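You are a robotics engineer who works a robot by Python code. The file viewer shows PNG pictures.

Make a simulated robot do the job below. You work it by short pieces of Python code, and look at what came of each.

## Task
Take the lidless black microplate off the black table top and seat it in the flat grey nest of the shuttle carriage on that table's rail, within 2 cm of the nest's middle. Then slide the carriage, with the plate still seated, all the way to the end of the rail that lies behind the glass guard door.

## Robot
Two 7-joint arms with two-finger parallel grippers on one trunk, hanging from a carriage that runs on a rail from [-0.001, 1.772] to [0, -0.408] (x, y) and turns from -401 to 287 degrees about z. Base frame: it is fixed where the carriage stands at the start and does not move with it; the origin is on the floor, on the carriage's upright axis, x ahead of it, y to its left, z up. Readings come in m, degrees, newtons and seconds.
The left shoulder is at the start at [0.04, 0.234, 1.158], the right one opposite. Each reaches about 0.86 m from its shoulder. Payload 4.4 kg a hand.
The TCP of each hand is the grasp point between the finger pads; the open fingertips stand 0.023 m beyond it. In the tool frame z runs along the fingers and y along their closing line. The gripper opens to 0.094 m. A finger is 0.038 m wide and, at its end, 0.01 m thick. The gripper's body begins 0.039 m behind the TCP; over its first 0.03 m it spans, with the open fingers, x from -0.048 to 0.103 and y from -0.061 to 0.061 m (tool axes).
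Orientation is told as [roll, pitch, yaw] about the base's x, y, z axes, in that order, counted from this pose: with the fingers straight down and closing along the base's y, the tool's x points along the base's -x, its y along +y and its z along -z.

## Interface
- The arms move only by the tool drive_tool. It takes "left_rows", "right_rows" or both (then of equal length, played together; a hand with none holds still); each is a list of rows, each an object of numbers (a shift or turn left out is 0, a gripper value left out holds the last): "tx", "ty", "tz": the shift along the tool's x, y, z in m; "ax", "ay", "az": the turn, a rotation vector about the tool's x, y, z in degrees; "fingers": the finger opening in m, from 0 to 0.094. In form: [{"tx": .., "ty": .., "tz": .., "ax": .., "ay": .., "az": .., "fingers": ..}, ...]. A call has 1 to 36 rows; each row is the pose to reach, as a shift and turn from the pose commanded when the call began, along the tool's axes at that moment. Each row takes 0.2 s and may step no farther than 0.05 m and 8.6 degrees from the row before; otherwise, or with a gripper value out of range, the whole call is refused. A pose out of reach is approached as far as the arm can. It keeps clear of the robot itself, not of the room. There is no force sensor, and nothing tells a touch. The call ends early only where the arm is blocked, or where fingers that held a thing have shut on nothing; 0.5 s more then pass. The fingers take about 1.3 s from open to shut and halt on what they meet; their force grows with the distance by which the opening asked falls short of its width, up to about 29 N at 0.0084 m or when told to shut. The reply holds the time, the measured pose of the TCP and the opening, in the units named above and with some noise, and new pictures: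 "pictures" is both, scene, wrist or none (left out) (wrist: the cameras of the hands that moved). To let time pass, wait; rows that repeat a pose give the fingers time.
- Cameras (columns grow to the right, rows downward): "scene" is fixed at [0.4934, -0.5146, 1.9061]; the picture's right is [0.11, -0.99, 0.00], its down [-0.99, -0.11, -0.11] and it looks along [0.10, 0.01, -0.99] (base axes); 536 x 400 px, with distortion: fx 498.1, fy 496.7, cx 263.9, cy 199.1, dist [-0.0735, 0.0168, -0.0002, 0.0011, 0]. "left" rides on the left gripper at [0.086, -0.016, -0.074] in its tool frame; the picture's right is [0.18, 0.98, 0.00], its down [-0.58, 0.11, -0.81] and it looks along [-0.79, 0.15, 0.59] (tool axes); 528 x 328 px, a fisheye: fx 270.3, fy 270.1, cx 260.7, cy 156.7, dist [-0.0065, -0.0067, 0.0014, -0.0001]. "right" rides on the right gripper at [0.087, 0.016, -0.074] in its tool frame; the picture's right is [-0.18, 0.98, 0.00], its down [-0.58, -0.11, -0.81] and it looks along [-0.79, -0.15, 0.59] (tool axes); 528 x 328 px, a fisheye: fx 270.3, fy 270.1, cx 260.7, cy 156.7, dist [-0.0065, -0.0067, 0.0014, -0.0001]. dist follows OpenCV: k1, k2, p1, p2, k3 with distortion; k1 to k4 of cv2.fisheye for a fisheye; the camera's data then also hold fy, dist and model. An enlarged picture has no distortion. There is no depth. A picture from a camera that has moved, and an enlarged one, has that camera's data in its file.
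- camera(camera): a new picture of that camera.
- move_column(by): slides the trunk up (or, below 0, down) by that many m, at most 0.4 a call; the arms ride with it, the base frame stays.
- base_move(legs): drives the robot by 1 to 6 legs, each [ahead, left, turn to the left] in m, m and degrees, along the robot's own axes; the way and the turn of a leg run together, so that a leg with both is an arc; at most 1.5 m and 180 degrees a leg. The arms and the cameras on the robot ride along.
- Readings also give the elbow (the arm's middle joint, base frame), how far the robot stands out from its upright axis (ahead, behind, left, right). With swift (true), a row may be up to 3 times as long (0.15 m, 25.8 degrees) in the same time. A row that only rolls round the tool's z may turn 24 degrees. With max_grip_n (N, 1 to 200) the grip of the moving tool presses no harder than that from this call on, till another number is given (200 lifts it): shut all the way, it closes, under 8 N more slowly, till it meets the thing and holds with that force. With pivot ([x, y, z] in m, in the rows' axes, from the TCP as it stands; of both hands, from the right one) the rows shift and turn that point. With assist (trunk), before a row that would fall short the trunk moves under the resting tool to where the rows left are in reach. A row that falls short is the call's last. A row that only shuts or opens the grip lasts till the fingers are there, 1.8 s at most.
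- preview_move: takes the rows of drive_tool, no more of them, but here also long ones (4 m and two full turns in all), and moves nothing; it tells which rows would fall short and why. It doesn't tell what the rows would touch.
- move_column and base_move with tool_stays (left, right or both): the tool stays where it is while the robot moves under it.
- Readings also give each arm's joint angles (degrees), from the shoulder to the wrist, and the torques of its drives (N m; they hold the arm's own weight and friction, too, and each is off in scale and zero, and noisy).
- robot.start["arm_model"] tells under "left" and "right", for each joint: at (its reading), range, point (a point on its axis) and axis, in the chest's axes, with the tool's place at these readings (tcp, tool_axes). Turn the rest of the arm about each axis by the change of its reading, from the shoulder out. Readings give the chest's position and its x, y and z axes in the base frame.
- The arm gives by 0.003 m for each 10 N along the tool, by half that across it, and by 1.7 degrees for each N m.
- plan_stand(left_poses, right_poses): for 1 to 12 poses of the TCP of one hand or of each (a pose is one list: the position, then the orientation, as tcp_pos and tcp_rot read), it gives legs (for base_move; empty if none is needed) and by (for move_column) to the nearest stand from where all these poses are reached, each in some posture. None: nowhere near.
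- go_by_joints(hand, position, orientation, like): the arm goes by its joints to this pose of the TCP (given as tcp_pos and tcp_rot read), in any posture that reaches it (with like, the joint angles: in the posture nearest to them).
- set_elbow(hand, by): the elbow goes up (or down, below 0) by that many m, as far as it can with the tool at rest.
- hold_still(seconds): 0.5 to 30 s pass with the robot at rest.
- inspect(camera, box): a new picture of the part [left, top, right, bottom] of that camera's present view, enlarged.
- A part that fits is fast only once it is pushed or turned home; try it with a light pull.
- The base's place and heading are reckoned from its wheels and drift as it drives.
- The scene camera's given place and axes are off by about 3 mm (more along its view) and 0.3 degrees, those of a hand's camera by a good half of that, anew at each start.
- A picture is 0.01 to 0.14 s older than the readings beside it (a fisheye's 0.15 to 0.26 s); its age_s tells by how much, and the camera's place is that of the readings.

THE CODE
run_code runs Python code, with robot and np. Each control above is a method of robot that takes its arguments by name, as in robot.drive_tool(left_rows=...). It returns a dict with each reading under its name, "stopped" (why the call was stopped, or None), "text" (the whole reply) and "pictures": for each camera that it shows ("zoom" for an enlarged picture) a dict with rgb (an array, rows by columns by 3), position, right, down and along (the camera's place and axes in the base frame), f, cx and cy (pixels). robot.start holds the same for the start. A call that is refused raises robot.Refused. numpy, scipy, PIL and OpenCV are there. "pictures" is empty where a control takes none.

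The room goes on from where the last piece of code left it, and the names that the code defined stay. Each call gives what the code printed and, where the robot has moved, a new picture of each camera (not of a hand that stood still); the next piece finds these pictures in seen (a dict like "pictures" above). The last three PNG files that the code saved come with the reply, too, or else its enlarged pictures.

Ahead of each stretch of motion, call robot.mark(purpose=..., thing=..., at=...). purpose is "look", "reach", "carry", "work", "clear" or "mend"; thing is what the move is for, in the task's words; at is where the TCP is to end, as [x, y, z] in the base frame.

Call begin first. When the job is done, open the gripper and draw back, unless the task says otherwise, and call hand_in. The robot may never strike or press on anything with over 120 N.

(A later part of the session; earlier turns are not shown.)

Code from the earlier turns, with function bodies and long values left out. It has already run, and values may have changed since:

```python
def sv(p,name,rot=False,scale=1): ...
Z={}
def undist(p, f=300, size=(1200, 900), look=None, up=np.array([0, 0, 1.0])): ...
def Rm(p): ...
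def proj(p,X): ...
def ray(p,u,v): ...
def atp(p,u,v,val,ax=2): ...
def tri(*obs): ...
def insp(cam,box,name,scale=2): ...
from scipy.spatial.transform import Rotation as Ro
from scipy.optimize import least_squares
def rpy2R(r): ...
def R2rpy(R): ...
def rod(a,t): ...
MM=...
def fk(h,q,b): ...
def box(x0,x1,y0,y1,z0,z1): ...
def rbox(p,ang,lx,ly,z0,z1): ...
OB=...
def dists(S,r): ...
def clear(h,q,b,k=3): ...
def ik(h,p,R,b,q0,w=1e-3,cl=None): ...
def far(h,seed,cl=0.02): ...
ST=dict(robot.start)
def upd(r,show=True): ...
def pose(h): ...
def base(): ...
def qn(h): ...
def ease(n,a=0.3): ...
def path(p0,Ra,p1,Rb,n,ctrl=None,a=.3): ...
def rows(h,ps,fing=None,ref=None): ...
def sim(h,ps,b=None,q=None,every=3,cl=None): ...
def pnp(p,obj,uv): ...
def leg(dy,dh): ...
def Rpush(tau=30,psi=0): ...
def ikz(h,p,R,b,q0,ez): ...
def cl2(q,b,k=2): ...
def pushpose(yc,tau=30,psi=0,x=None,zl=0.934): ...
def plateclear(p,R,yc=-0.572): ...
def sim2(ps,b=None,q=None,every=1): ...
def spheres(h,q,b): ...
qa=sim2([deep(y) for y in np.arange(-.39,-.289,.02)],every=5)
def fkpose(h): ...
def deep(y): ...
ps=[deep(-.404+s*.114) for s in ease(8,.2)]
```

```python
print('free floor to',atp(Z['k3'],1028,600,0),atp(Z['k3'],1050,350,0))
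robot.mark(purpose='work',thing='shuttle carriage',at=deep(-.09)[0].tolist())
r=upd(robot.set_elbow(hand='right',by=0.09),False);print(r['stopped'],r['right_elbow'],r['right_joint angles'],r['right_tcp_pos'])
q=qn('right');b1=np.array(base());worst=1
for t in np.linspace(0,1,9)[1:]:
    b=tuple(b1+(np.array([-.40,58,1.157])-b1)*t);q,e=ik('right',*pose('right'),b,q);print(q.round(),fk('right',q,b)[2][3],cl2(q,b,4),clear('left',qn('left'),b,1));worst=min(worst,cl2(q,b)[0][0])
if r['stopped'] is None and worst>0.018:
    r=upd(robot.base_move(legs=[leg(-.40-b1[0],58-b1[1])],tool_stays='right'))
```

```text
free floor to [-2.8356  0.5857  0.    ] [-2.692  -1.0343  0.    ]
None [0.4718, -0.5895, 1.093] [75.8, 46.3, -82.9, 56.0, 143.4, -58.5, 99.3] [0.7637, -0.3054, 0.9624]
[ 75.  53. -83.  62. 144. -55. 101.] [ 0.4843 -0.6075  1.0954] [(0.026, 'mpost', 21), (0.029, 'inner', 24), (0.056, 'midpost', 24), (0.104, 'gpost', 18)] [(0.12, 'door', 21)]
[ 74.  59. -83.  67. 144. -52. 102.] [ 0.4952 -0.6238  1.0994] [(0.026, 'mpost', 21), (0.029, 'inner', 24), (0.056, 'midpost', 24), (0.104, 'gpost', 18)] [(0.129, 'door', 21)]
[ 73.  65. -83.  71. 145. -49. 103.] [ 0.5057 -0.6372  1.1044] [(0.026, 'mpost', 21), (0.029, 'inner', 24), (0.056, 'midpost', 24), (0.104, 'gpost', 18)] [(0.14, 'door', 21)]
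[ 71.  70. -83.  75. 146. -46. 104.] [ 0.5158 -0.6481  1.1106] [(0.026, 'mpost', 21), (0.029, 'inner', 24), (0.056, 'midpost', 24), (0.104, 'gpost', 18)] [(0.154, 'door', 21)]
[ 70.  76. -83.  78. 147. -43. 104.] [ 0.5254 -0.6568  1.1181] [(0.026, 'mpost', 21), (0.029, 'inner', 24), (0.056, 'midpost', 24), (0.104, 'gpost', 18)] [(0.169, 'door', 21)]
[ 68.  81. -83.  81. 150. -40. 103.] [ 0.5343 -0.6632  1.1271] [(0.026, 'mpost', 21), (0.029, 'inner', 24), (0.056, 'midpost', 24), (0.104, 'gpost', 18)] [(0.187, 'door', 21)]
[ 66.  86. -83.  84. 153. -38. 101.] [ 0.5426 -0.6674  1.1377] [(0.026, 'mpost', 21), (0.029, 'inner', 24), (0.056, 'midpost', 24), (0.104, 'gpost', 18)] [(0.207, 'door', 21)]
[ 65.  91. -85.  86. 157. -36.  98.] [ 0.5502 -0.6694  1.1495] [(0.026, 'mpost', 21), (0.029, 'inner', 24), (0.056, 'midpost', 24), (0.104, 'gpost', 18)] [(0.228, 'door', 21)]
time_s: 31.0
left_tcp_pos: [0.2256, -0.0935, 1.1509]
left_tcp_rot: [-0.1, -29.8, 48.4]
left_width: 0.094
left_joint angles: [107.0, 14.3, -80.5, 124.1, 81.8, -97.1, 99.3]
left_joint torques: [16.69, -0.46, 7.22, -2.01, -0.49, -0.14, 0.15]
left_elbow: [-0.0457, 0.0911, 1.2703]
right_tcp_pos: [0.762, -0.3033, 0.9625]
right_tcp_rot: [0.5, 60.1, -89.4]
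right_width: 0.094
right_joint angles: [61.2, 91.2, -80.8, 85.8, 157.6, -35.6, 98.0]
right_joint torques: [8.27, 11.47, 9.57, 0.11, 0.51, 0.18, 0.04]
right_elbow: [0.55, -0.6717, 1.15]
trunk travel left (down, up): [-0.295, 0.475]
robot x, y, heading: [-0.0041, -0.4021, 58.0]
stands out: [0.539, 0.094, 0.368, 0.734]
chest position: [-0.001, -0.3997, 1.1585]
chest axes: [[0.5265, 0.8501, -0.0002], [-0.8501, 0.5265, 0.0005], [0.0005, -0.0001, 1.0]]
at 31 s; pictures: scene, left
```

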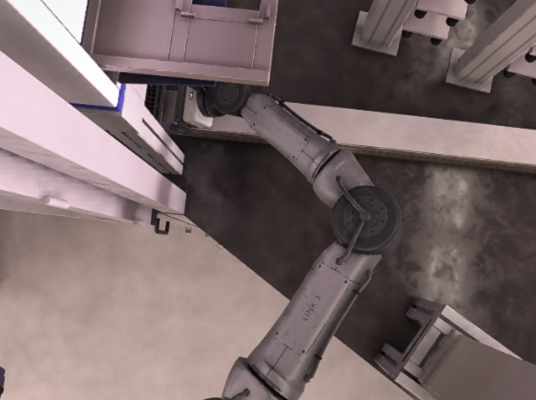

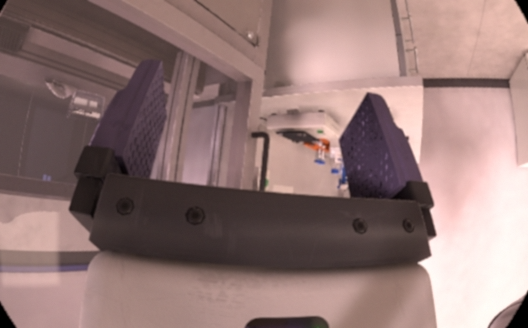

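```python
insp('right',[100,0,430,200],'o0')
CM={'right':(np.array([0.7630,-0.3042,0.9625]),rpy2R([0.2,60,-89.8]))}
def mv(h,ps,fing=None,**k):
    r=upd(robot.drive_tool(**{h+'_rows':rows(h,ps,fing,ref=CM[h])},**k),False);CM[h]=ps[-1];return r
def pushto(y0,y1,n=3):
    r=mv('right',[deep(y) for y in np.linspace(y0,y1,n+1)[1:]])
    lag=CM['right'][0]-np.array(r['right_tcp_pos'])
    print(round(y1,3),r['stopped'],'lag',lag,r['right_joint torques'],r['right_joint angles'],cl2(qn('right'),base()))
    return r['stopped'] is None and lag[1]<0.003 and abs(r['right_joint torques'][5])<0.9 and abs(r['right_joint torques'][3])<3.5
y=-.289
for y1 in (-.262,-.235,-.208,-.181):
    ok=pushto(y,y1,2);y=y1
    if not ok: break
insp('right',[100,0,430,200],'o1');insp('left',[0,0,120,160],'o2')
```

```text
o0 {'position': array([ 0.777 , -0.3239,  1.0743]), 'right': array([-0.9838,  0.0874,  0.1565]), 'down': array([0.1041, 0.9893, 0.1023]), 'along': array([-0.1459,  0.1169, -0.9824]), 'f': 641.2, 'cx': 546.1, 'cy': 333.9, 'age_s': 0.165, 'rgb': (1056, 1056, 3)}
-0.262 None lag [ 0.0011 -0.0004 -0.0011] [10.32, 10.57, 9.88, 0.45, 0.47, 0.1, 0.07] [61.9, 88.0, -79.3, 84.1, 153.1, -35.7, 102.2] [(0.023, 'mpost', 18), (0.026, 'inner', 23)]
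-0.235 None lag [ 0.0005  0.0001 -0.0025] [10.45, 10.14, 9.75, 0.11, 0.63, 0.13, 0.04] [62.7, 84.2, -78.2, 80.9, 151.4, -38.5, 102.4] [(0.025, 'mpost', 18), (0.026, 'inner', 23)]
-0.208 None lag [ 0.0003 -0.0004 -0.0014] [12.37, 9.69, 9.57, 0.85, 0.59, 0.01, 0.01] [63.9, 80.5, -77.5, 77.7, 149.0, -41.3, 103.3] [(0.027, 'inner', 23), (0.028, 'mpost', 18)]
-0.181 None lag [ 0.     -0.0006 -0.0017] [12.17, 9.67, 8.77, 1.34, 0.68, 0.0, 0.1] [65.1, 76.6, -76.9, 73.8, 147.3, -44.8, 103.0] [(0.026, 'inner', 17), (0.033, 'mpost', 18)]
o1 {'position': array([ 0.7848, -0.2224,  1.0772]), 'right': array([-0.9853, -0.0759,  0.1525]), 'down': array([-0.0604,  0.9928,  0.1041]), 'along': array([-0.1594,  0.0933, -0.9828]), 'f': 641.2, 'cx': 546.1, 'cy': 333.9, 'age_s': 0.176, 'rgb': (1056, 1056, 3)}
o2 {'position': array([ 0.1638, -0.1893,  1.1742]), 'right': array([ 0.84  , -0.5343,  0.0942]), 'down': array([ 0.0153, -0.1502, -0.9886]), 'along': array([ 0.5424,  0.8319, -0.118 ]), 'f': 488.2, 'cx': 7.900000000000091, 'cy': 7.900000000000091, 'age_s': 0.201, 'rgb': (1056, 1056, 3)}
at 34 s; pictures: scene, right, o0.png, o1.png, o2.png
```

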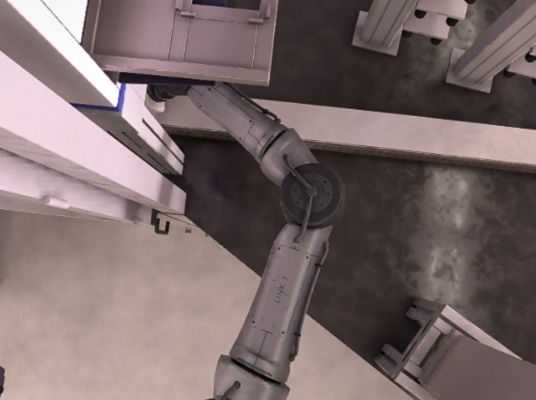

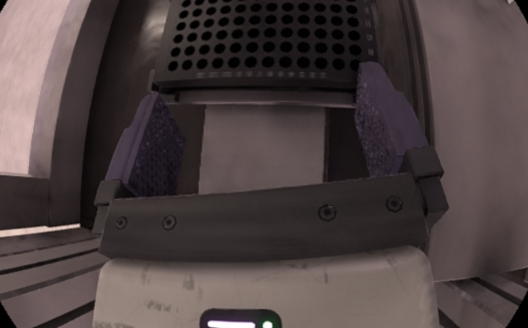

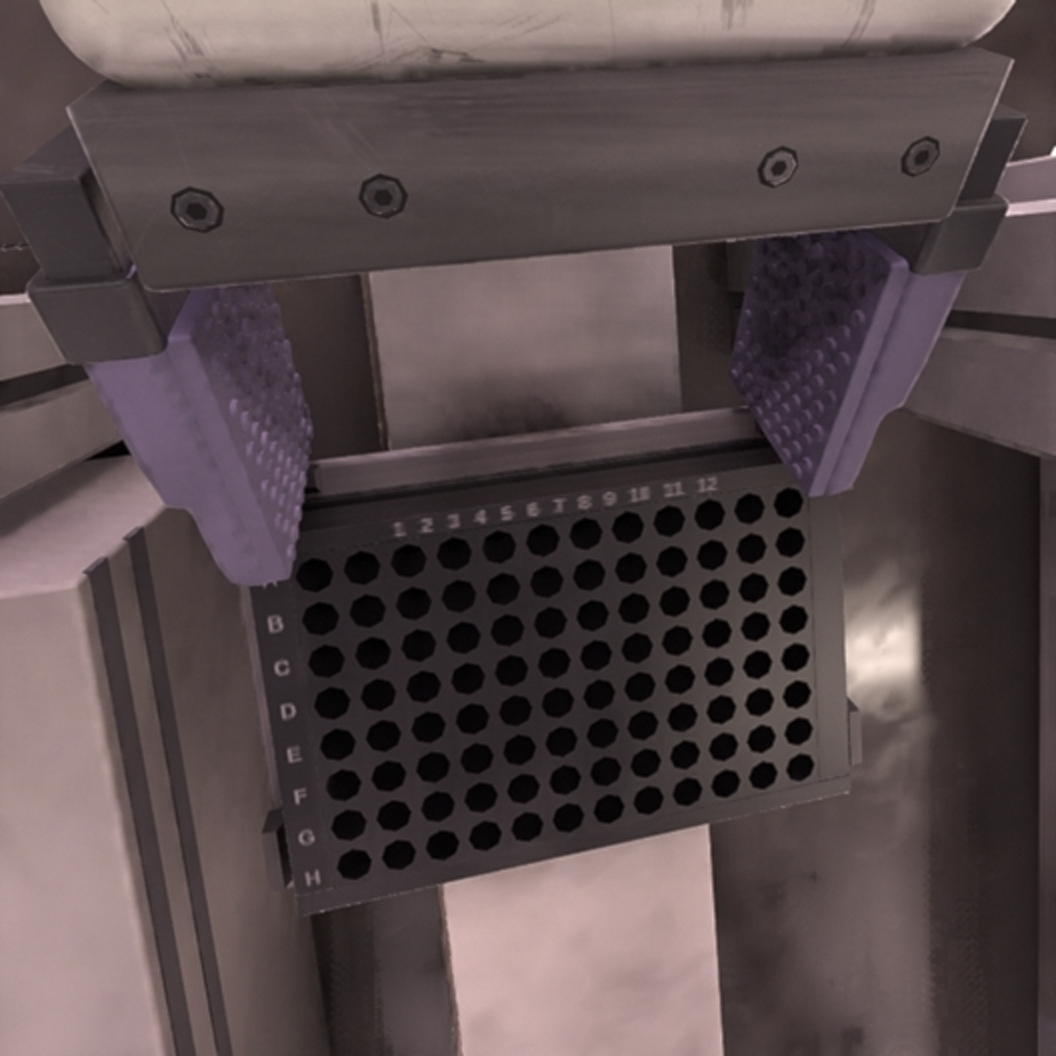

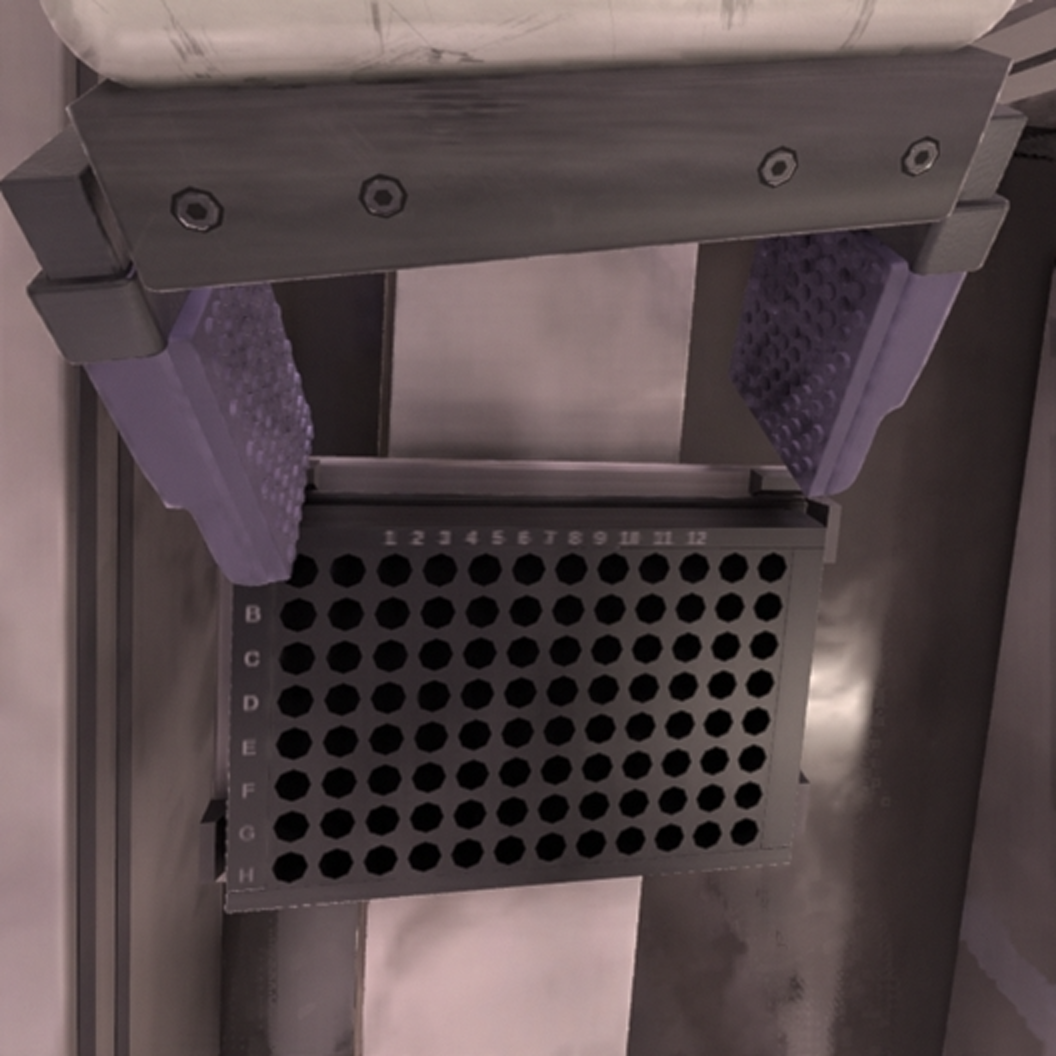

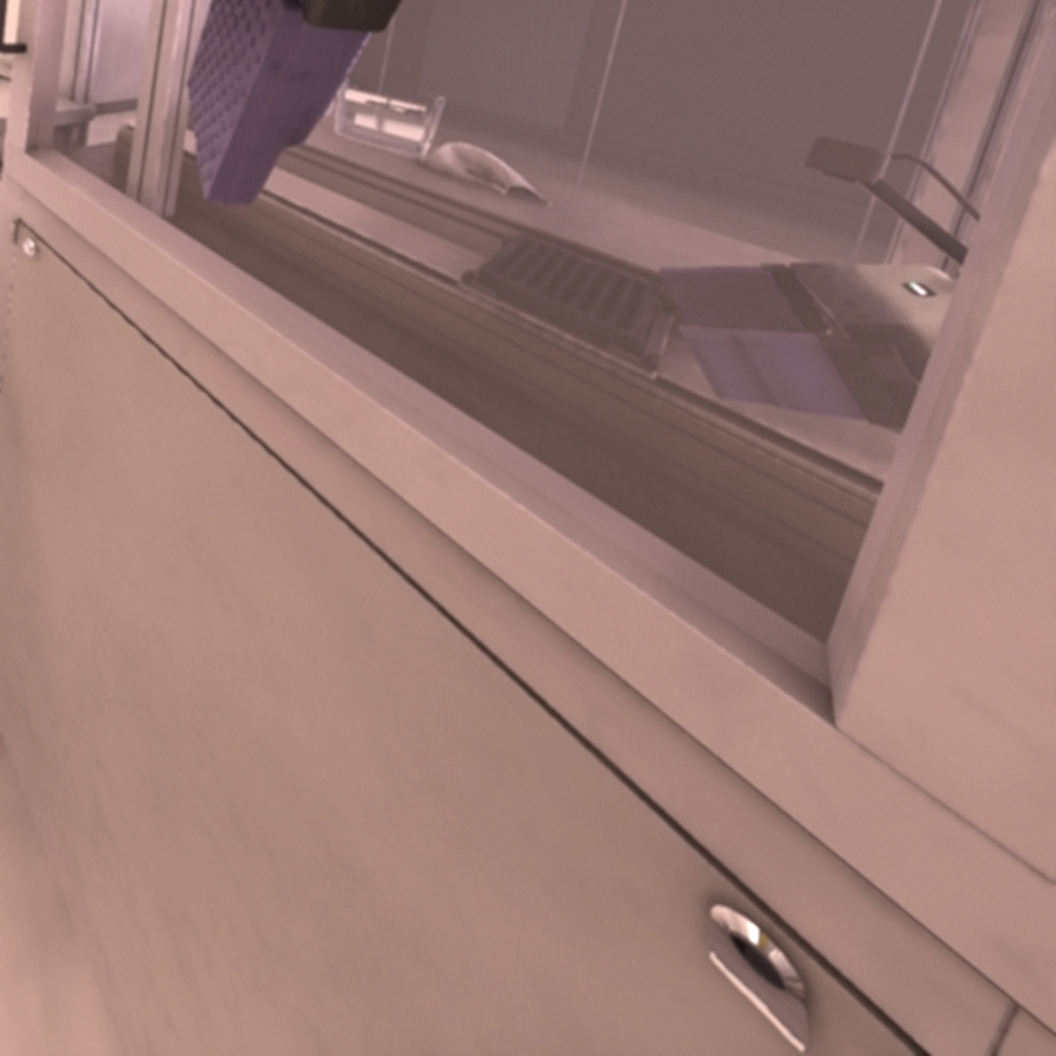

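```python
for y1 in (-.155,-.130,-.108,-.088):
    q=qn('right')
    for yy in np.linspace(y,y1,3)[1:]: q,e=ik('right',*deep(yy),base(),q)
    c=cl2(q,base());print('pred',c)
    if c[0][0]<0.012: break
    ok=pushto(y,y1,2);y=y1
    if not ok: break
print(ST['text'])
insp('right',[0,0,528,328],'p1');insp('left',[0,0,120,160],'p2');insp('scene',[100,60,280,240],'p3')
```

```text
pred [(0.022, 'inner', 17), (0.03, 'midpost', 15)]
-0.155 None lag [ 0.0009 -0.0001 -0.0018] [14.88, 8.1, 9.16, 1.44, 0.72, 0.06, 0.01] [66.5, 72.5, -76.4, 69.5, 145.7, -48.1, 103.0] [(0.025, 'inner', 17), (0.031, 'midpost', 15)]
pred [(0.021, 'inner', 17), (0.023, 'midpost', 15)]
-0.13 None lag [ 0.0005  0.0007 -0.0024] [15.85, 7.84, 8.62, 1.68, 0.73, 0.13, 0.07] [67.6, 68.5, -75.9, 65.0, 144.6, -51.4, 102.1] [(0.023, 'inner', 17), (0.025, 'midpost', 15)]
pred [(0.019, 'inner', 17), (0.019, 'midpost', 15)]
-0.108 None lag [ 0.0007  0.0005 -0.0015] [15.41, 7.18, 7.9, 0.94, 0.57, 0.18, 0.1] [68.8, 64.8, -75.6, 60.5, 143.7, -54.6, 101.5] [(0.019, 'midpost', 15), (0.022, 'inner', 17)]
pred [(0.017, 'mpost', 10), (0.018, 'inner', 17)]
-0.088 None lag [ 0.0007  0.0004 -0.0015] [18.06, 5.8, 8.02, 1.09, 0.77, -0.08, 0.05] [71.1, 61.5, -77.8, 56.3, 144.7, -56.5, 99.6] [(0.017, 'mpost', 10), (0.02, 'midpost', 15)]
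time_s: 37.1
left_tcp_pos: [0.2252, -0.094, 1.1501]
left_tcp_rot: [-0.2, -29.8, 48.4]
left_width: 0.094
left_joint angles: [107.0, 14.3, -80.5, 124.1, 81.8, -97.1, 99.3]
left_joint torques: [16.74, -0.51, 7.7, -1.66, -0.4, -0.18, 0.15]
left_elbow: [-0.0436, 0.0886, 1.2712]
right_tcp_pos: [0.7673, -0.1202, 0.9645]
right_tcp_rot: [0.6, 59.9, -70.6]
right_width: 0.094
right_joint angles: [71.1, 61.5, -77.8, 56.3, 144.7, -56.5, 99.6]
right_joint torques: [18.06, 5.8, 8.02, 1.09, 0.77, -0.08, 0.05]
right_elbow: [0.5876, -0.487, 1.097]
right joints allow a turn about the tool's z of: [80.0, -280.0]
trunk travel left (down, up): [-0.295, 0.475]
robot x, y, heading: [-0.0042, -0.4021, 58.0]
stands out: [0.705, 0.094, 0.368, 0.679]
chest position: [-0.0011, -0.402, 1.158]
chest axes: [[0.5266, 0.8501, 0.0], [-0.8501, 0.5266, 0.0], [0.0, 0.0, 1.0]]
p1 {'position': array([ 0.7887, -0.1357,  1.0773]), 'right': array([-0.9612, -0.23  ,  0.1521]), 'down': array([-0.2163,  0.971 ,  0.1018]), 'along': array([-0.1711,  0.065 , -0.9831]), 'f': 246.2, 'cx': 526.9, 'cy': 526.9, 'age_s': 0.154, 'rgb': (1056, 1056, 3)}
p2 {'position': array([ 0.1636, -0.1896,  1.1739]), 'right': array([ 0.84  , -0.5343,  0.0941]), 'down': array([ 0.0149, -0.1506, -0.9885]), 'along': array([ 0.5424,  0.8318, -0.1186]), 'f': 488.2, 'cx': 7.900000000000091, 'cy': 7.900000000000091, 'age_s': 0.212, 'rgb': (1056, 1056, 3)}
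p3 {'position': array([ 0.4934, -0.5146,  1.9061]), 'right': array([ 0.107 , -0.9943,  0.    ]), 'down': array([-0.9887, -0.1064, -0.1054]), 'along': array([ 0.1048,  0.0113, -0.9944]), 'f': 2155.6, 'cx': 861.5, 'cy': 612.3, 'age_s': 0.016, 'rgb': (792, 1072, 3)}
at 37 s; pictures: scene, right, p1.png, p2.png, p3.png
```

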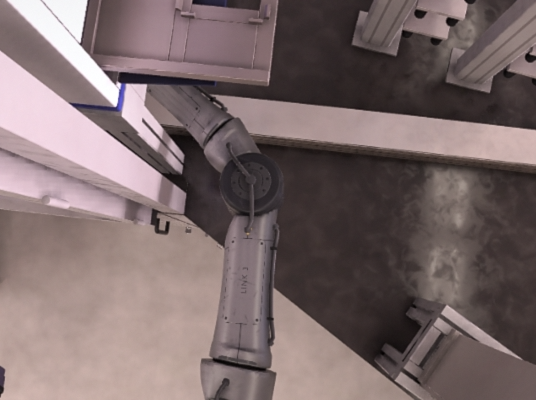

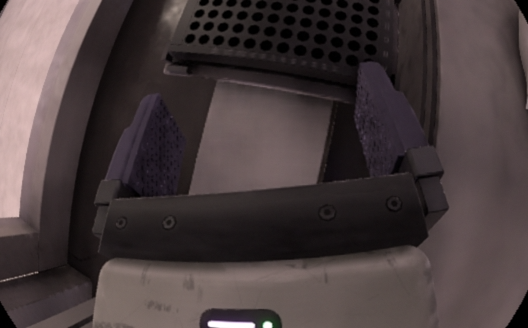

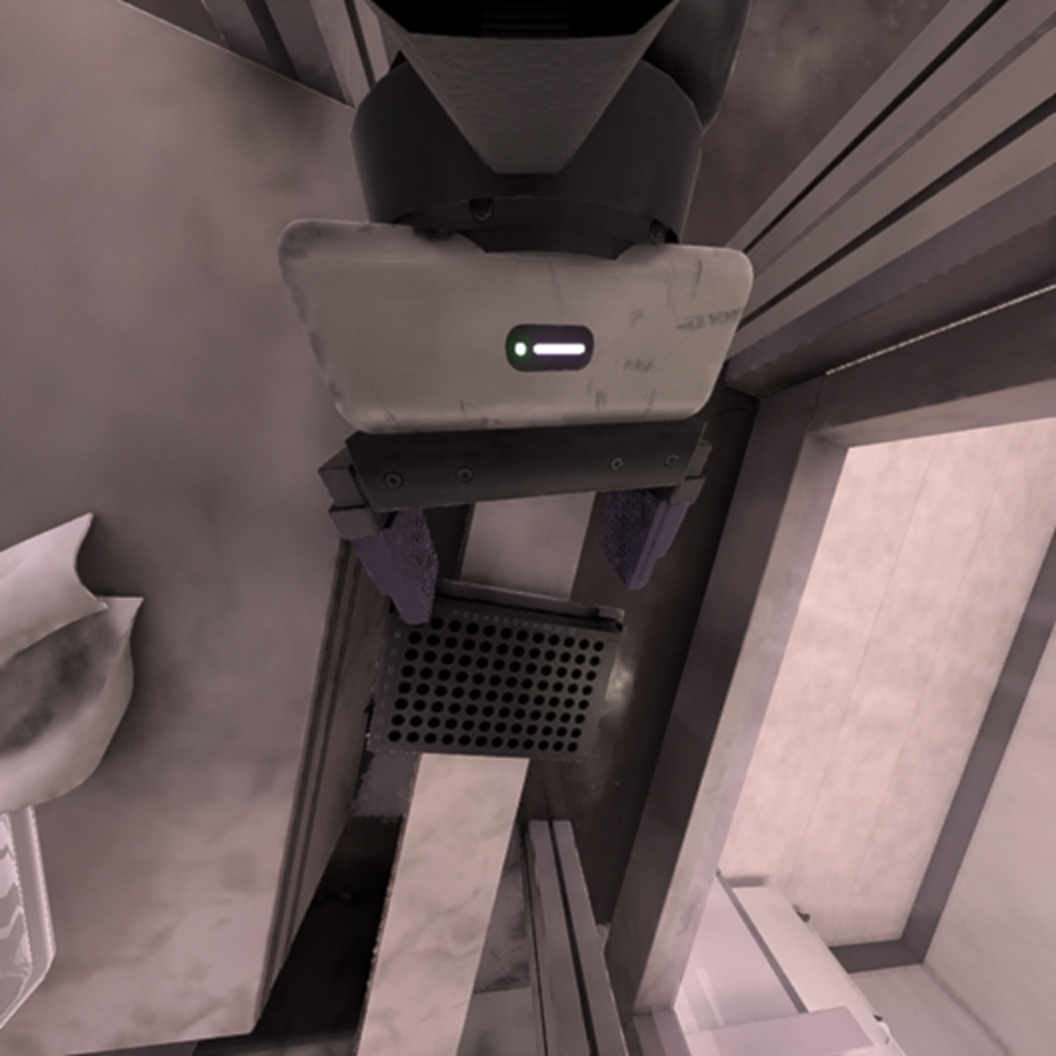

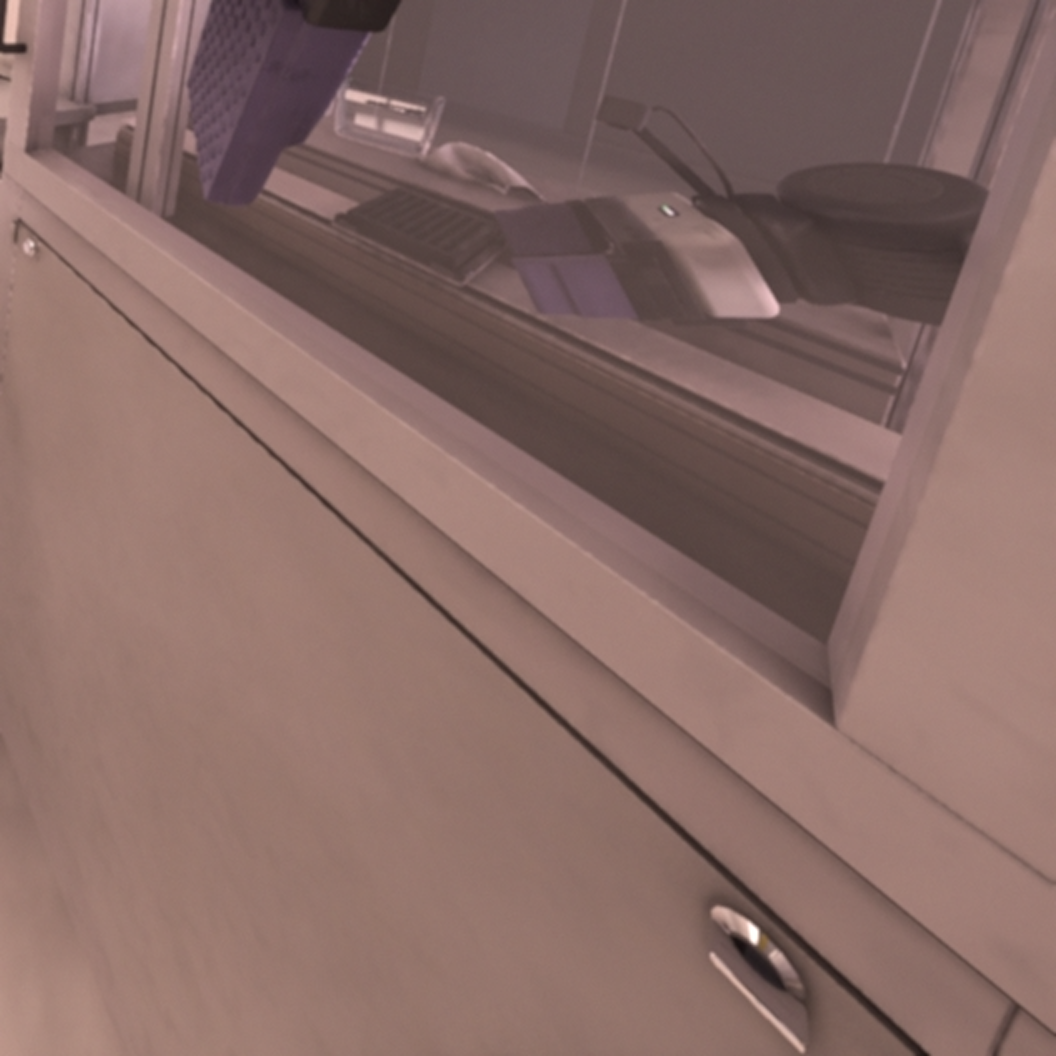

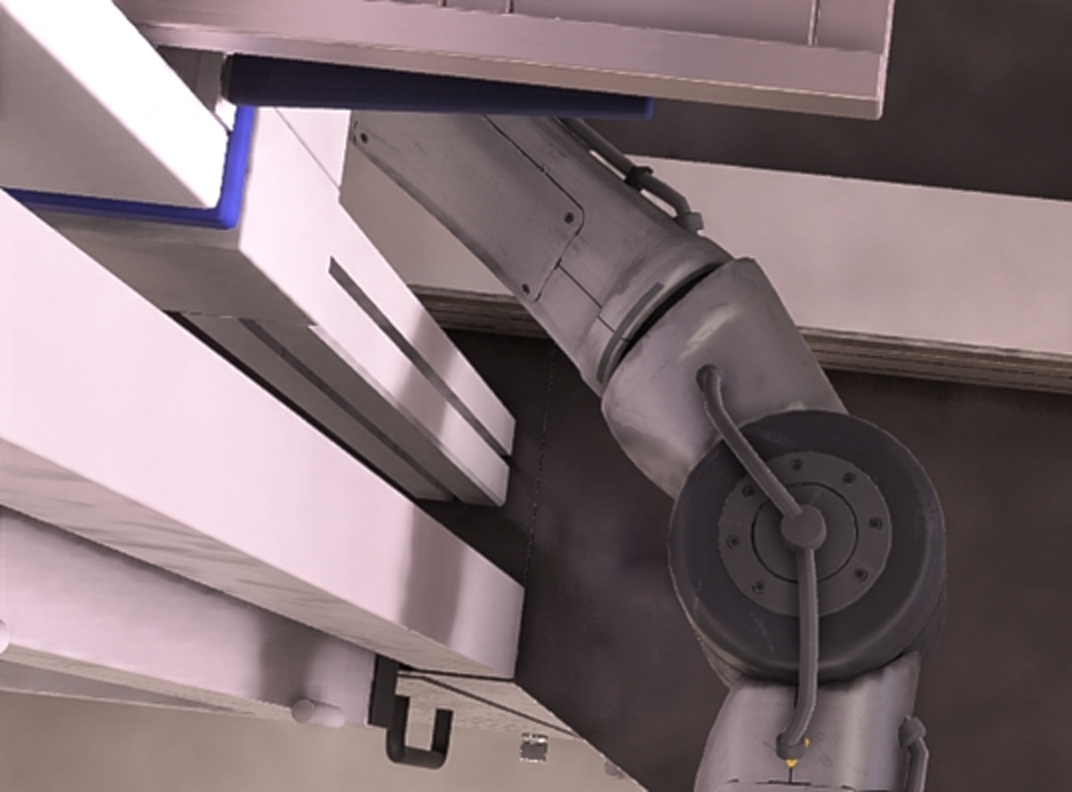

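```python
insp('left',[170,50,290,190],'q1');insp('left',[240,60,440,200],'q2');insp('right',[200,0,330,10],'q3')
```

```text
q1 {'position': array([ 0.1636, -0.1896,  1.1739]), 'right': array([ 0.84  , -0.5343,  0.0941]), 'down': array([ 0.0149, -0.1506, -0.9885]), 'along': array([ 0.5424,  0.8318, -0.1186]), 'f': 1869.4, 'cx': 288.29999999999995, 'cy': 240.29999999999995, 'age_s': 0.212, 'rgb': (1056, 1056, 3)}
q2 {'position': array([ 0.1636, -0.1896,  1.1739]), 'right': array([ 0.84  , -0.5343,  0.0941]), 'down': array([ 0.0149, -0.1506, -0.9885]), 'along': array([ 0.5424,  0.8318, -0.1186]), 'f': 1155.6, 'cx': 962.1, 'cy': 377.9, 'age_s': 0.212, 'rgb': (1056, 1056, 3)}
q3 {'position': array([ 0.7887, -0.1357,  1.0773]), 'right': array([-0.9612, -0.23  ,  0.1521]), 'down': array([-0.2163,  0.971 ,  0.1018]), 'along': array([-0.1711,  0.065 , -0.9831]), 'f': 1889.0, 'cx': 563.3, 'cy': -684.3, 'age_s': 0.154, 'rgb': (1056, 1056, 3)}
at 37 s; pictures: q1.png, q2.png, q3.png
```

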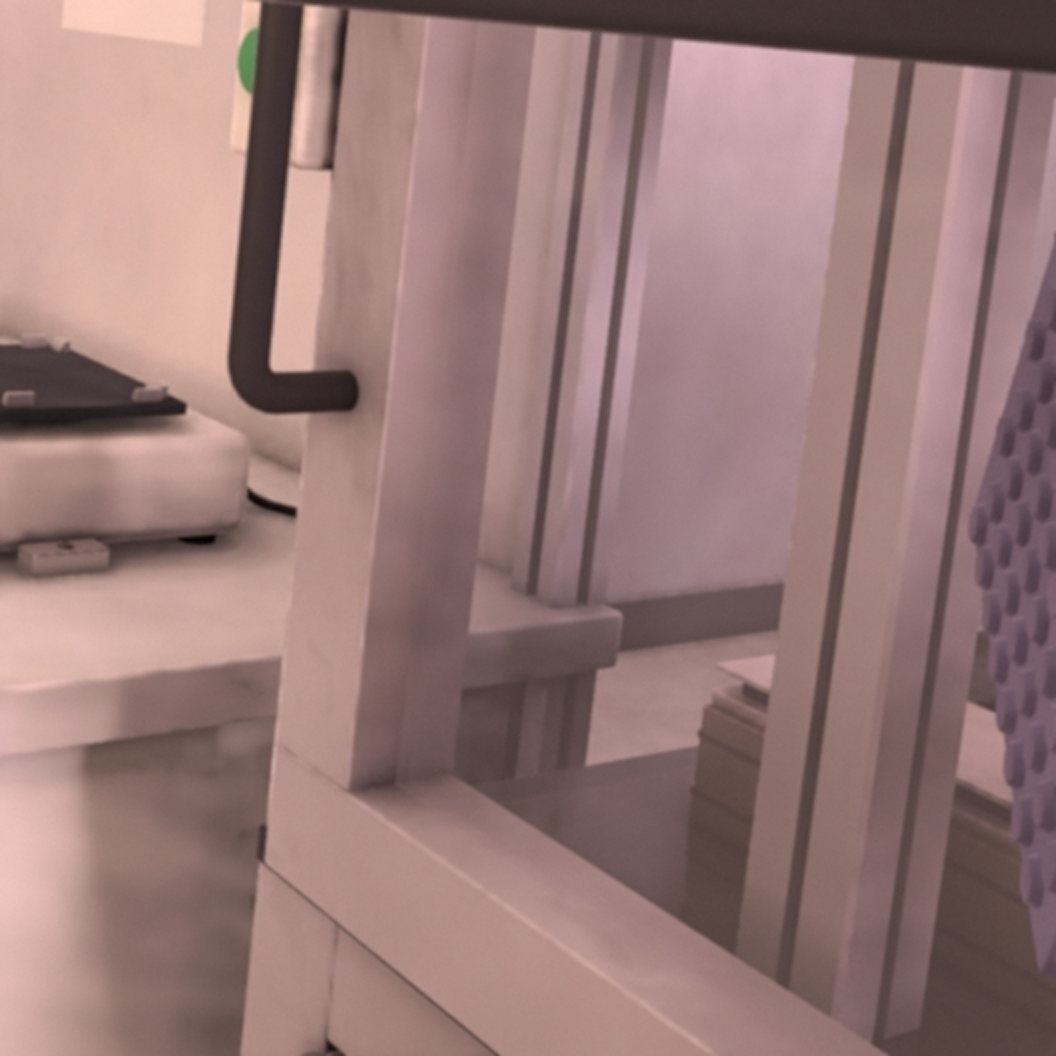

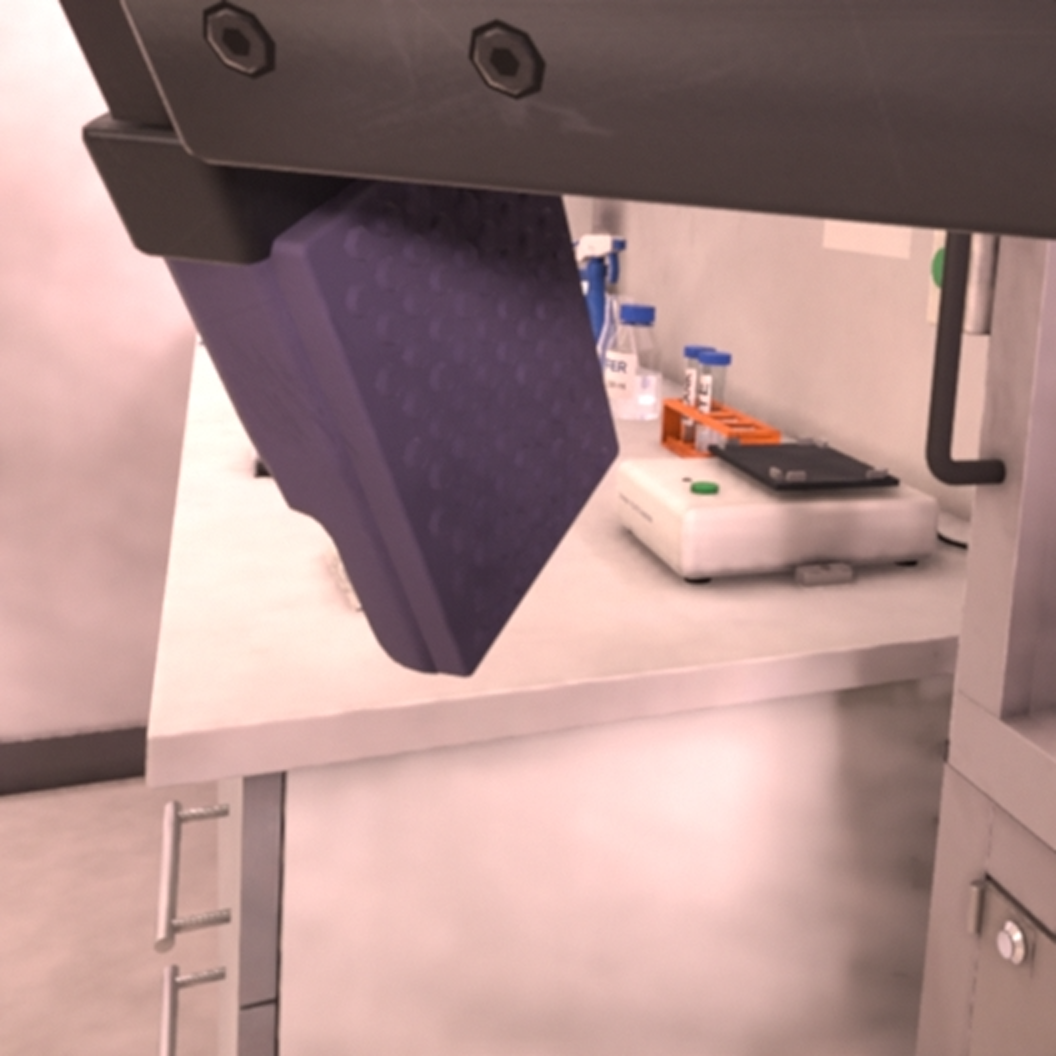

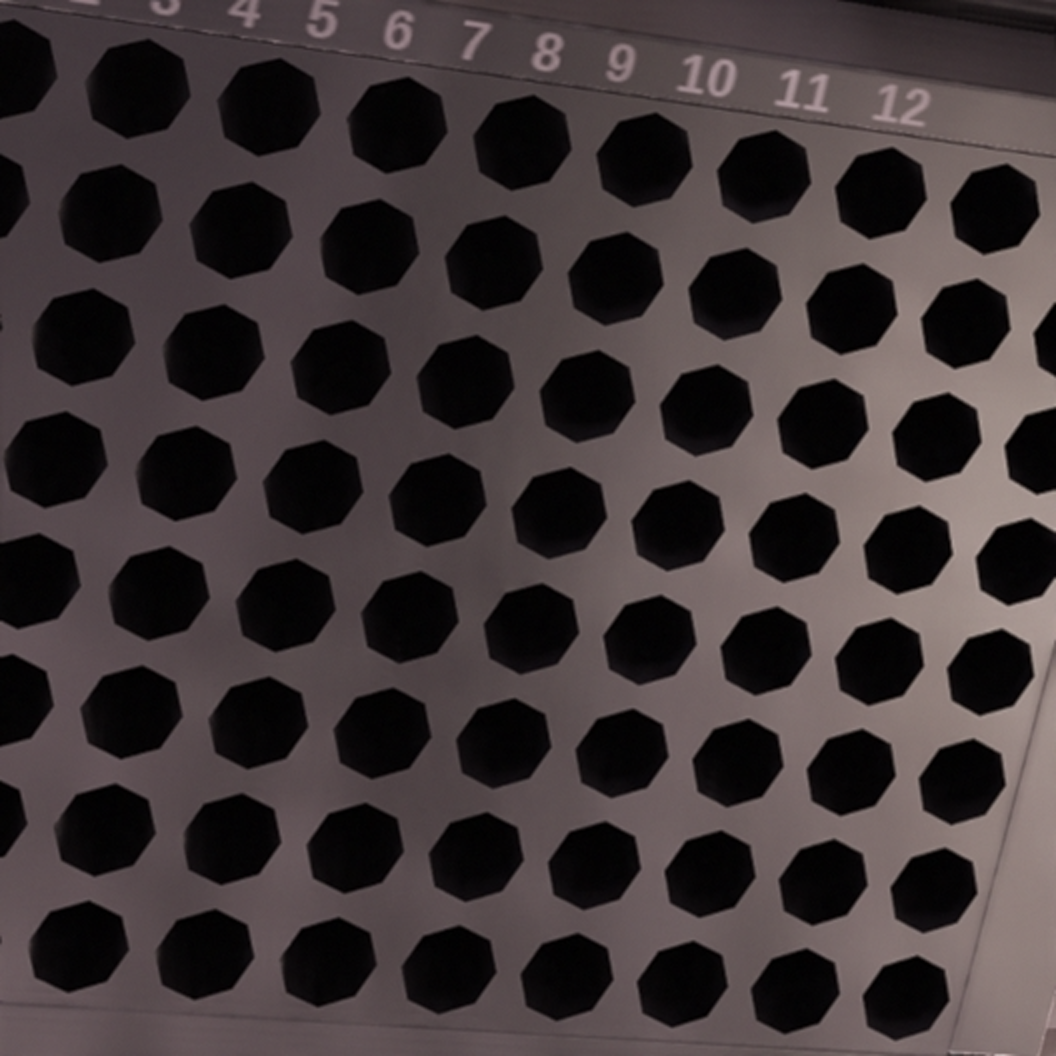

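```python
X,e=tri((Z['q1'],621,612),(Z['a2'],234,612),(Z['l1'],676,510));print('bench rear corner',X,e)
zb=X[2]
print('rail end',tri((Z['q1'],716,664),(Z['a2'],366,637)))
print('upright',[atp(Z['q1'],u,v,zb) for u,v in [(605,603),(552,609),(510,587)]])
print('bench',[atp(Z['q2'],u,v,zb) for u,v in [(147,737),(196,335),(955,638),(698,582),(905,565),(800,588),(853,582)]])
print('box bottom right rear',tri((Z['q1'],325,168),(Z['a5'],520,636),(Z['j2'],777,690)))
print('box top left front',tri((Z['a5'],185,75),(Z['j2'],622,231)),'top right front',tri((Z['a5'],398,93),(Z['j2'],722,229)))
print('box bottom left front',tri((Z['q1'],231,150),(Z['a5'],243,613)))
print('handle',tri((Z['q1'],350,391),(Z['a5'],672,935),(Z['j2'],848,963)),tri((Z['q1'],248,385),(Z['a5'],390,975),(Z['j2'],650,970)))
print('shaker plate rear right corner',tri((Z['q1'],186,402),(Z['a5'],241,958)))
print('notice',tri((Z['q1'],202,45),(Z['a5'],138,438)))
print('table left edge',atp(Z['q1'],590,763,.86),atp(Z['q1'],695,746,.86),atp(Z['a2'],215,770,.86),atp(Z['p1'],500,992,.86),atp(Z['p1'],190,1055,.86))
print('door outer',atp(Z['q1'],260,860,.523,0),atp(Z['q1'],350,788,.523,0),'gpost inner',atp(Z['q1'],457,773,.598,0),atp(Z['q1'],533,30,.598,0),atp(Z['a2'],95,880,.598,0))
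print('shelf',atp(Z['j2'],780,32,0.75,0),atp(Z['j2'],0,88,0.75,0))
print('bench from inside',atp(Z['p1'],842,1008,zb))
insp('left',[0,0,528,328],'q4')
```

```text
bench rear corner [0.7928 0.4486 0.9027] [0.0018, 0.0007, 0.0021]
rail end (array([0.7233, 0.3224, 0.9306]), [0.0003, 0.0003])
upright [array([0.7968, 0.4662, 0.9027]), array([0.7631, 0.4667, 0.9027]), array([0.7649, 0.501 , 0.9027])]
bench [array([0.1386, 0.4506, 0.9027]), array([0.1354, 2.0499, 0.9027]), array([0.5926, 0.4463, 0.9027]), array([0.4678, 0.6095, 0.9027]), array([0.6454, 0.6085, 0.9027]), array([0.5355, 0.5759, 0.9027]), array([0.5817, 0.5785, 0.9027])]
box bottom right rear (array([0.5262, 0.3475, 1.1224]), [0.0005, 0.0002, 0.0008])
box top left front (array([0.5179, 0.3978, 1.2426]), [0.0004, 0.0004]) top right front (array([0.5178, 0.3519, 1.2432]), [0.0006, 0.0006])
box bottom left front (array([0.5233, 0.4073, 1.1225]), [0.0003, 0.0003])
handle (array([0.5246, 0.3152, 1.0504]), [0.0013, 0.0008, 0.0005]) (array([0.4874, 0.3243, 1.0529]), [0.001, 0.001, 0.0006])
shaker plate rear right corner (array([0.6266, 0.598 , 0.9794]), [0.0006, 0.0006])
notice (array([0.7554, 0.8385, 1.1507]), [0.0, 0.0])
table left edge [0.7274 0.3918 0.86  ] [0.7898 0.3899 0.86  ] [0.7141 0.3885 0.86  ] [0.6609 0.3822 0.86  ] [0.9406 0.4143 0.86  ]
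door outer [0.523  0.3415 0.8729] [0.523  0.2921 0.9205] gpost inner [0.598  0.3273 0.9005] [0.598  0.3303 1.1772] [0.598  0.3252 0.8939]
shelf [0.75   0.7801 1.3956] [0.75   1.6335 1.3964]
bench from inside [0.2486 0.3583 0.9027]
q4 {'position': array([ 0.1636, -0.1896,  1.1739]), 'right': array([ 0.84  , -0.5343,  0.0941]), 'down': array([ 0.0149, -0.1506, -0.9885]), 'along': array([ 0.5424,  0.8318, -0.1186]), 'f': 246.2, 'cx': 526.9, 'cy': 526.9, 'age_s': 0.212, 'rgb': (1056, 1056, 3)}
at 37 s; pictures: q4.png
```

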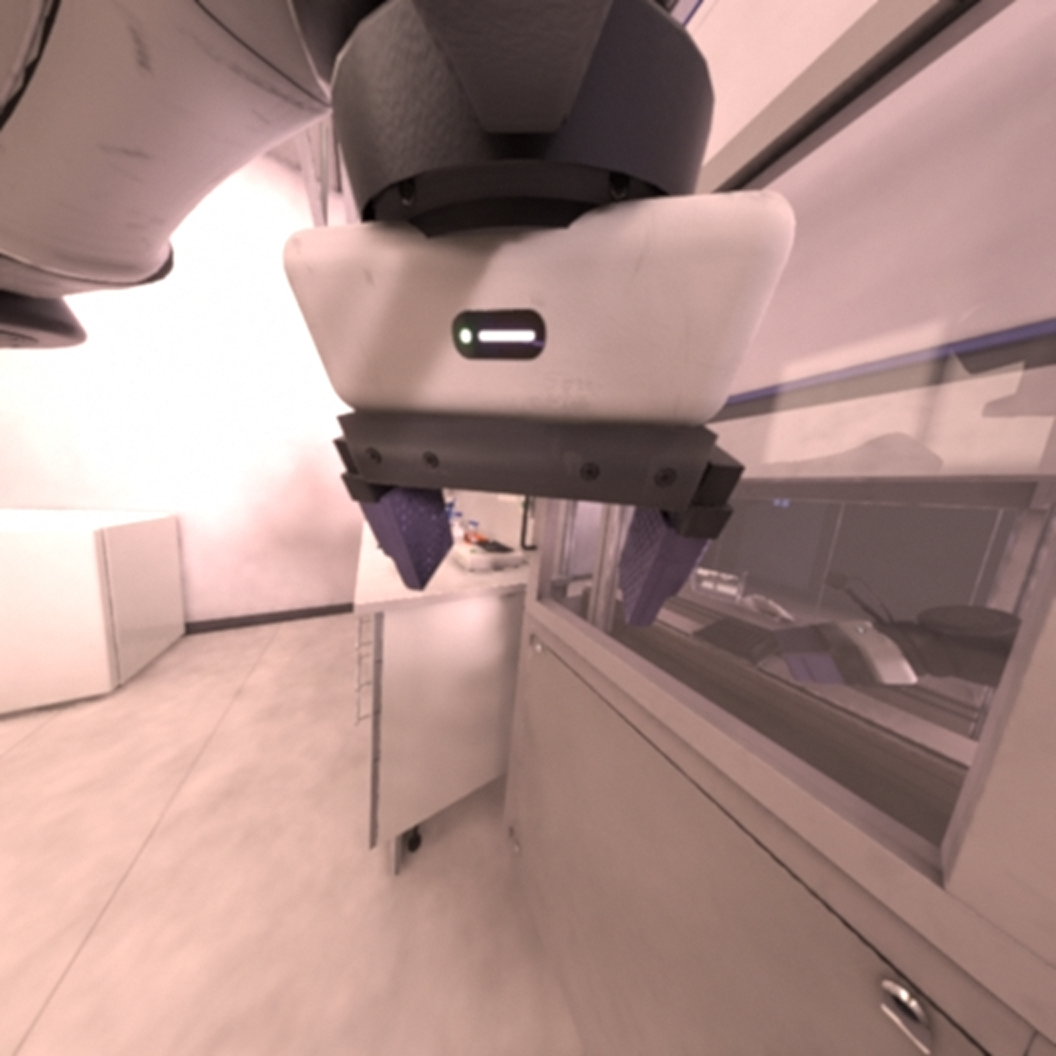

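```python
OB.update(gpost2=box(.556,.599,.325,.389,.86,2.1),door=box(.513,.556,-.296,.343,.87,2.1),handle=box(.475,.53,.305,.33,1.04,1.21),cbox=box(.505,.556,.345,.408,1.12,1.245),
 bench=box(.135,.797,.446,2.06,0,.904),upright=box(.758,.80,.463,.505,.9,1.9),wall=box(.753,.80,.5,2.06,.9,1.9),shelf=box(.40,.76,.45,2.06,1.39,1.5),shaker=box(.445,.675,.585,.87,.9,.988),
 midpost2=box(.877,.922,.165,.21,.86,1.23),table=box(.555,1.5,-1.5,.39,0,.86),dish=box(.9,1.05,-.05,.15,.95,1.03))
def spheres(h,q,b,w=None):
    p,R,P=fk(h,q,b);S=[];r=[]
    if w is None: w=WID[h]
    for t in np.linspace(0,1,7): S.append(P[1]+(P[3]-P[1])*t);r.append(.055+.014*(t==0))
    for t in np.linspace(0,1,9): S.append(P[4]+(P[5]-P[4])*t);r.append(.043-.009*t if t<1 else .046)
    S.append(P[6]);r.append(.045)
    for l,rr in [((0,.033,-.065),.03),((0,-.033,-.065),.03),((.088,.016*(1 if h=='right' else -1),-.075),.022),((0,0,-.02),.02)]: S.append(p+R@l);r.append(rr)
    for y in(-w/2-.005,w/2+.005):
        for x in(-.014,.014): S.append(p+R@[x,y,.018]);r.append(.005)
    n=np.cross(P[3]-P[1],P[5]-P[3]);n/=np.linalg.norm(n)
    for s in(-1,1): S.append(P[3]+s*.035*n);r.append(.055)
    S.append((P[3]+P[4])/2);r.append(.048)
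    return np.array(S),np.array(r),p,R,P
WID={'right':.094,'left':0.0}
def cl3(h,q,b,k=3):
    S,r,*_=spheres(h,q,b);D=dists(S,r);D['rail'][17:25]=1
    return sorted([(round(float(v.min()),3),n,int(v.argmin())) for n,v in D.items()])[:k]
print(cl3('right',qn('right'),base()))
def pen(h,q,b,cl):
    S,r,p,R,P=spheres(h,q,b);D=dists(S,r);D['rail'][17:25]=1
    return np.concatenate([np.minimum(v-cl,0) for v in D.values()]),p,R,P
def farR(cl,fixb):
    m=MM['right'];b0=np.array(base())
    def f(x):
        b=b0 if fixb else x[7:10];e,p,R,P=pen('right',x[:7],b,cl);pt,Rt=pushpose(x[10],x[11],x[12],x=x[13],zl=.935)
        return np.r_[x[10]-.2,(p-pt)*100,Ro.from_matrix(R@Rt.T).as_rotvec()*20,e*30,(x[7:10]-b0)*[.01,1e-4,.01]]
    x0=np.r_[qn('right'),b0,-.088,30,18,.768]
    s=least_squares(f,x0,bounds=(np.r_[m['rng'][:,0],-.405,0,1,-1,24,-10,.755],np.r_[m['rng'][:,1],0,100,1.3,1,31,40,.78]),x_scale=np.r_[[50]*7,.3,50,.3,.3,50,50,.3],max_nfev=150)
    print(cl,s.x.round(3),cl3('right',s.x[:7],b0 if fixb else s.x[7:10]))
farR(.012,True);farR(.012,False)
def Rpull(tau,psi): return rod([0,0,1],np.pi)@Rpush(tau,psi)
def pullpose(y,x,tau,psi,z=.951):
    R=Rpull(tau,psi);return np.array([x,y,z])-R@[-.019,0,.023],R
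def farL(cl,x0):
    m=MM['left']
    def f(x):
        e,p,R,P=pen('left',x[:7],x[7:10],cl);pt,Rt=pullpose(x[10],x[13],x[11],x[12])
        return np.r_[x[10]+.2,(p-pt)*100,Ro.from_matrix(R@Rt.T).as_rotvec()*20,e*30,(x[9]-1.158)*.1]
    s=least_squares(f,x0,bounds=(np.r_[m['rng'][:,0]+3,0,-120,1.1,-1,24,-40,.72],np.r_[m['rng'][:,1]-3,1,0,1.3,1,60,40,.80]),x_scale=np.r_[[50]*7,.3,50,.3,.3,50,50,.3],max_nfev=200)
    P=fk('left',s.x[:7],s.x[7:10])[2];print(cl,s.x.round(3),P[3],P[5],cl3('left',s.x[:7],s.x[7:10]));return s.x
qm=np.array([71.1,61.5,-77.8,56.3,144.7,-56.5,99.6]);print(fk('left',qm,(.402,-58,1.158))[:2],fk('right',qm,(-.402,58,1.158))[:2])
for cl in (.012,.02): xl=farL(cl,np.r_[qm,.47,-70,1.158,.12,30,0,.76])
```

```text
[(0.02, 'mpost', 10), (0.021, 'inner', 17), (0.024, 'midpost', 15)]
0.012 [ 72.791  59.088 -83.645  53.139 157.013 -54.687  92.04   -0.402  58.224
   1.158  -0.068  24.     18.483   0.764] [(0.012, 'mpost', 9), (0.015, 'inner', 17), (0.03, 'midpost', 15)]
0.012 [ 89.347  85.063 -89.293  64.17  152.826 -63.267 102.98   -0.405  75.277
   1.028  -0.04   24.     24.873   0.764] [(0.012, 'inner', 17), (0.012, 'mpost', 9), (0.032, 'rail', 16)]
(array([0.7681, 0.1241, 0.9649]), array([[-0.1639, -0.9478, -0.2734],
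       [-0.4723,  0.3187, -0.8218],
       [ 0.8661, -0.0056, -0.4999]])) (array([ 0.7681, -0.1242,  0.9649]), array([[-0.1638,  0.9479, -0.2733],
       [ 0.4724,  0.3186,  0.8218],
       [ 0.866 ,  0.0055, -0.5   ]]))
0.012 [ 55.267  84.015 -60.101  76.413 129.038 -25.531 134.051   0.473 -80.302
   1.1     0.013  24.     -0.009   0.743] [0.6128 0.4729 1.0752] [0.7432 0.1747 1.0436] [(0.012, 'gpost2', 27), (0.012, 'mpost2', 13), (0.021, 'cbox', 4)]
0.02 [ 52.294  83.787 -56.564  75.664 129.067 -26.351 133.444   0.483 -80.299
   1.1     0.026  24.     -0.008   0.747] [0.6126 0.4835 1.0729] [0.747  0.1868 1.0436] [(0.02, 'gpost2', 27), (0.02, 'mpost2', 13), (0.031, 'cbox', 4)]
at 37 s; pictures: none, as the robot has not moved
```

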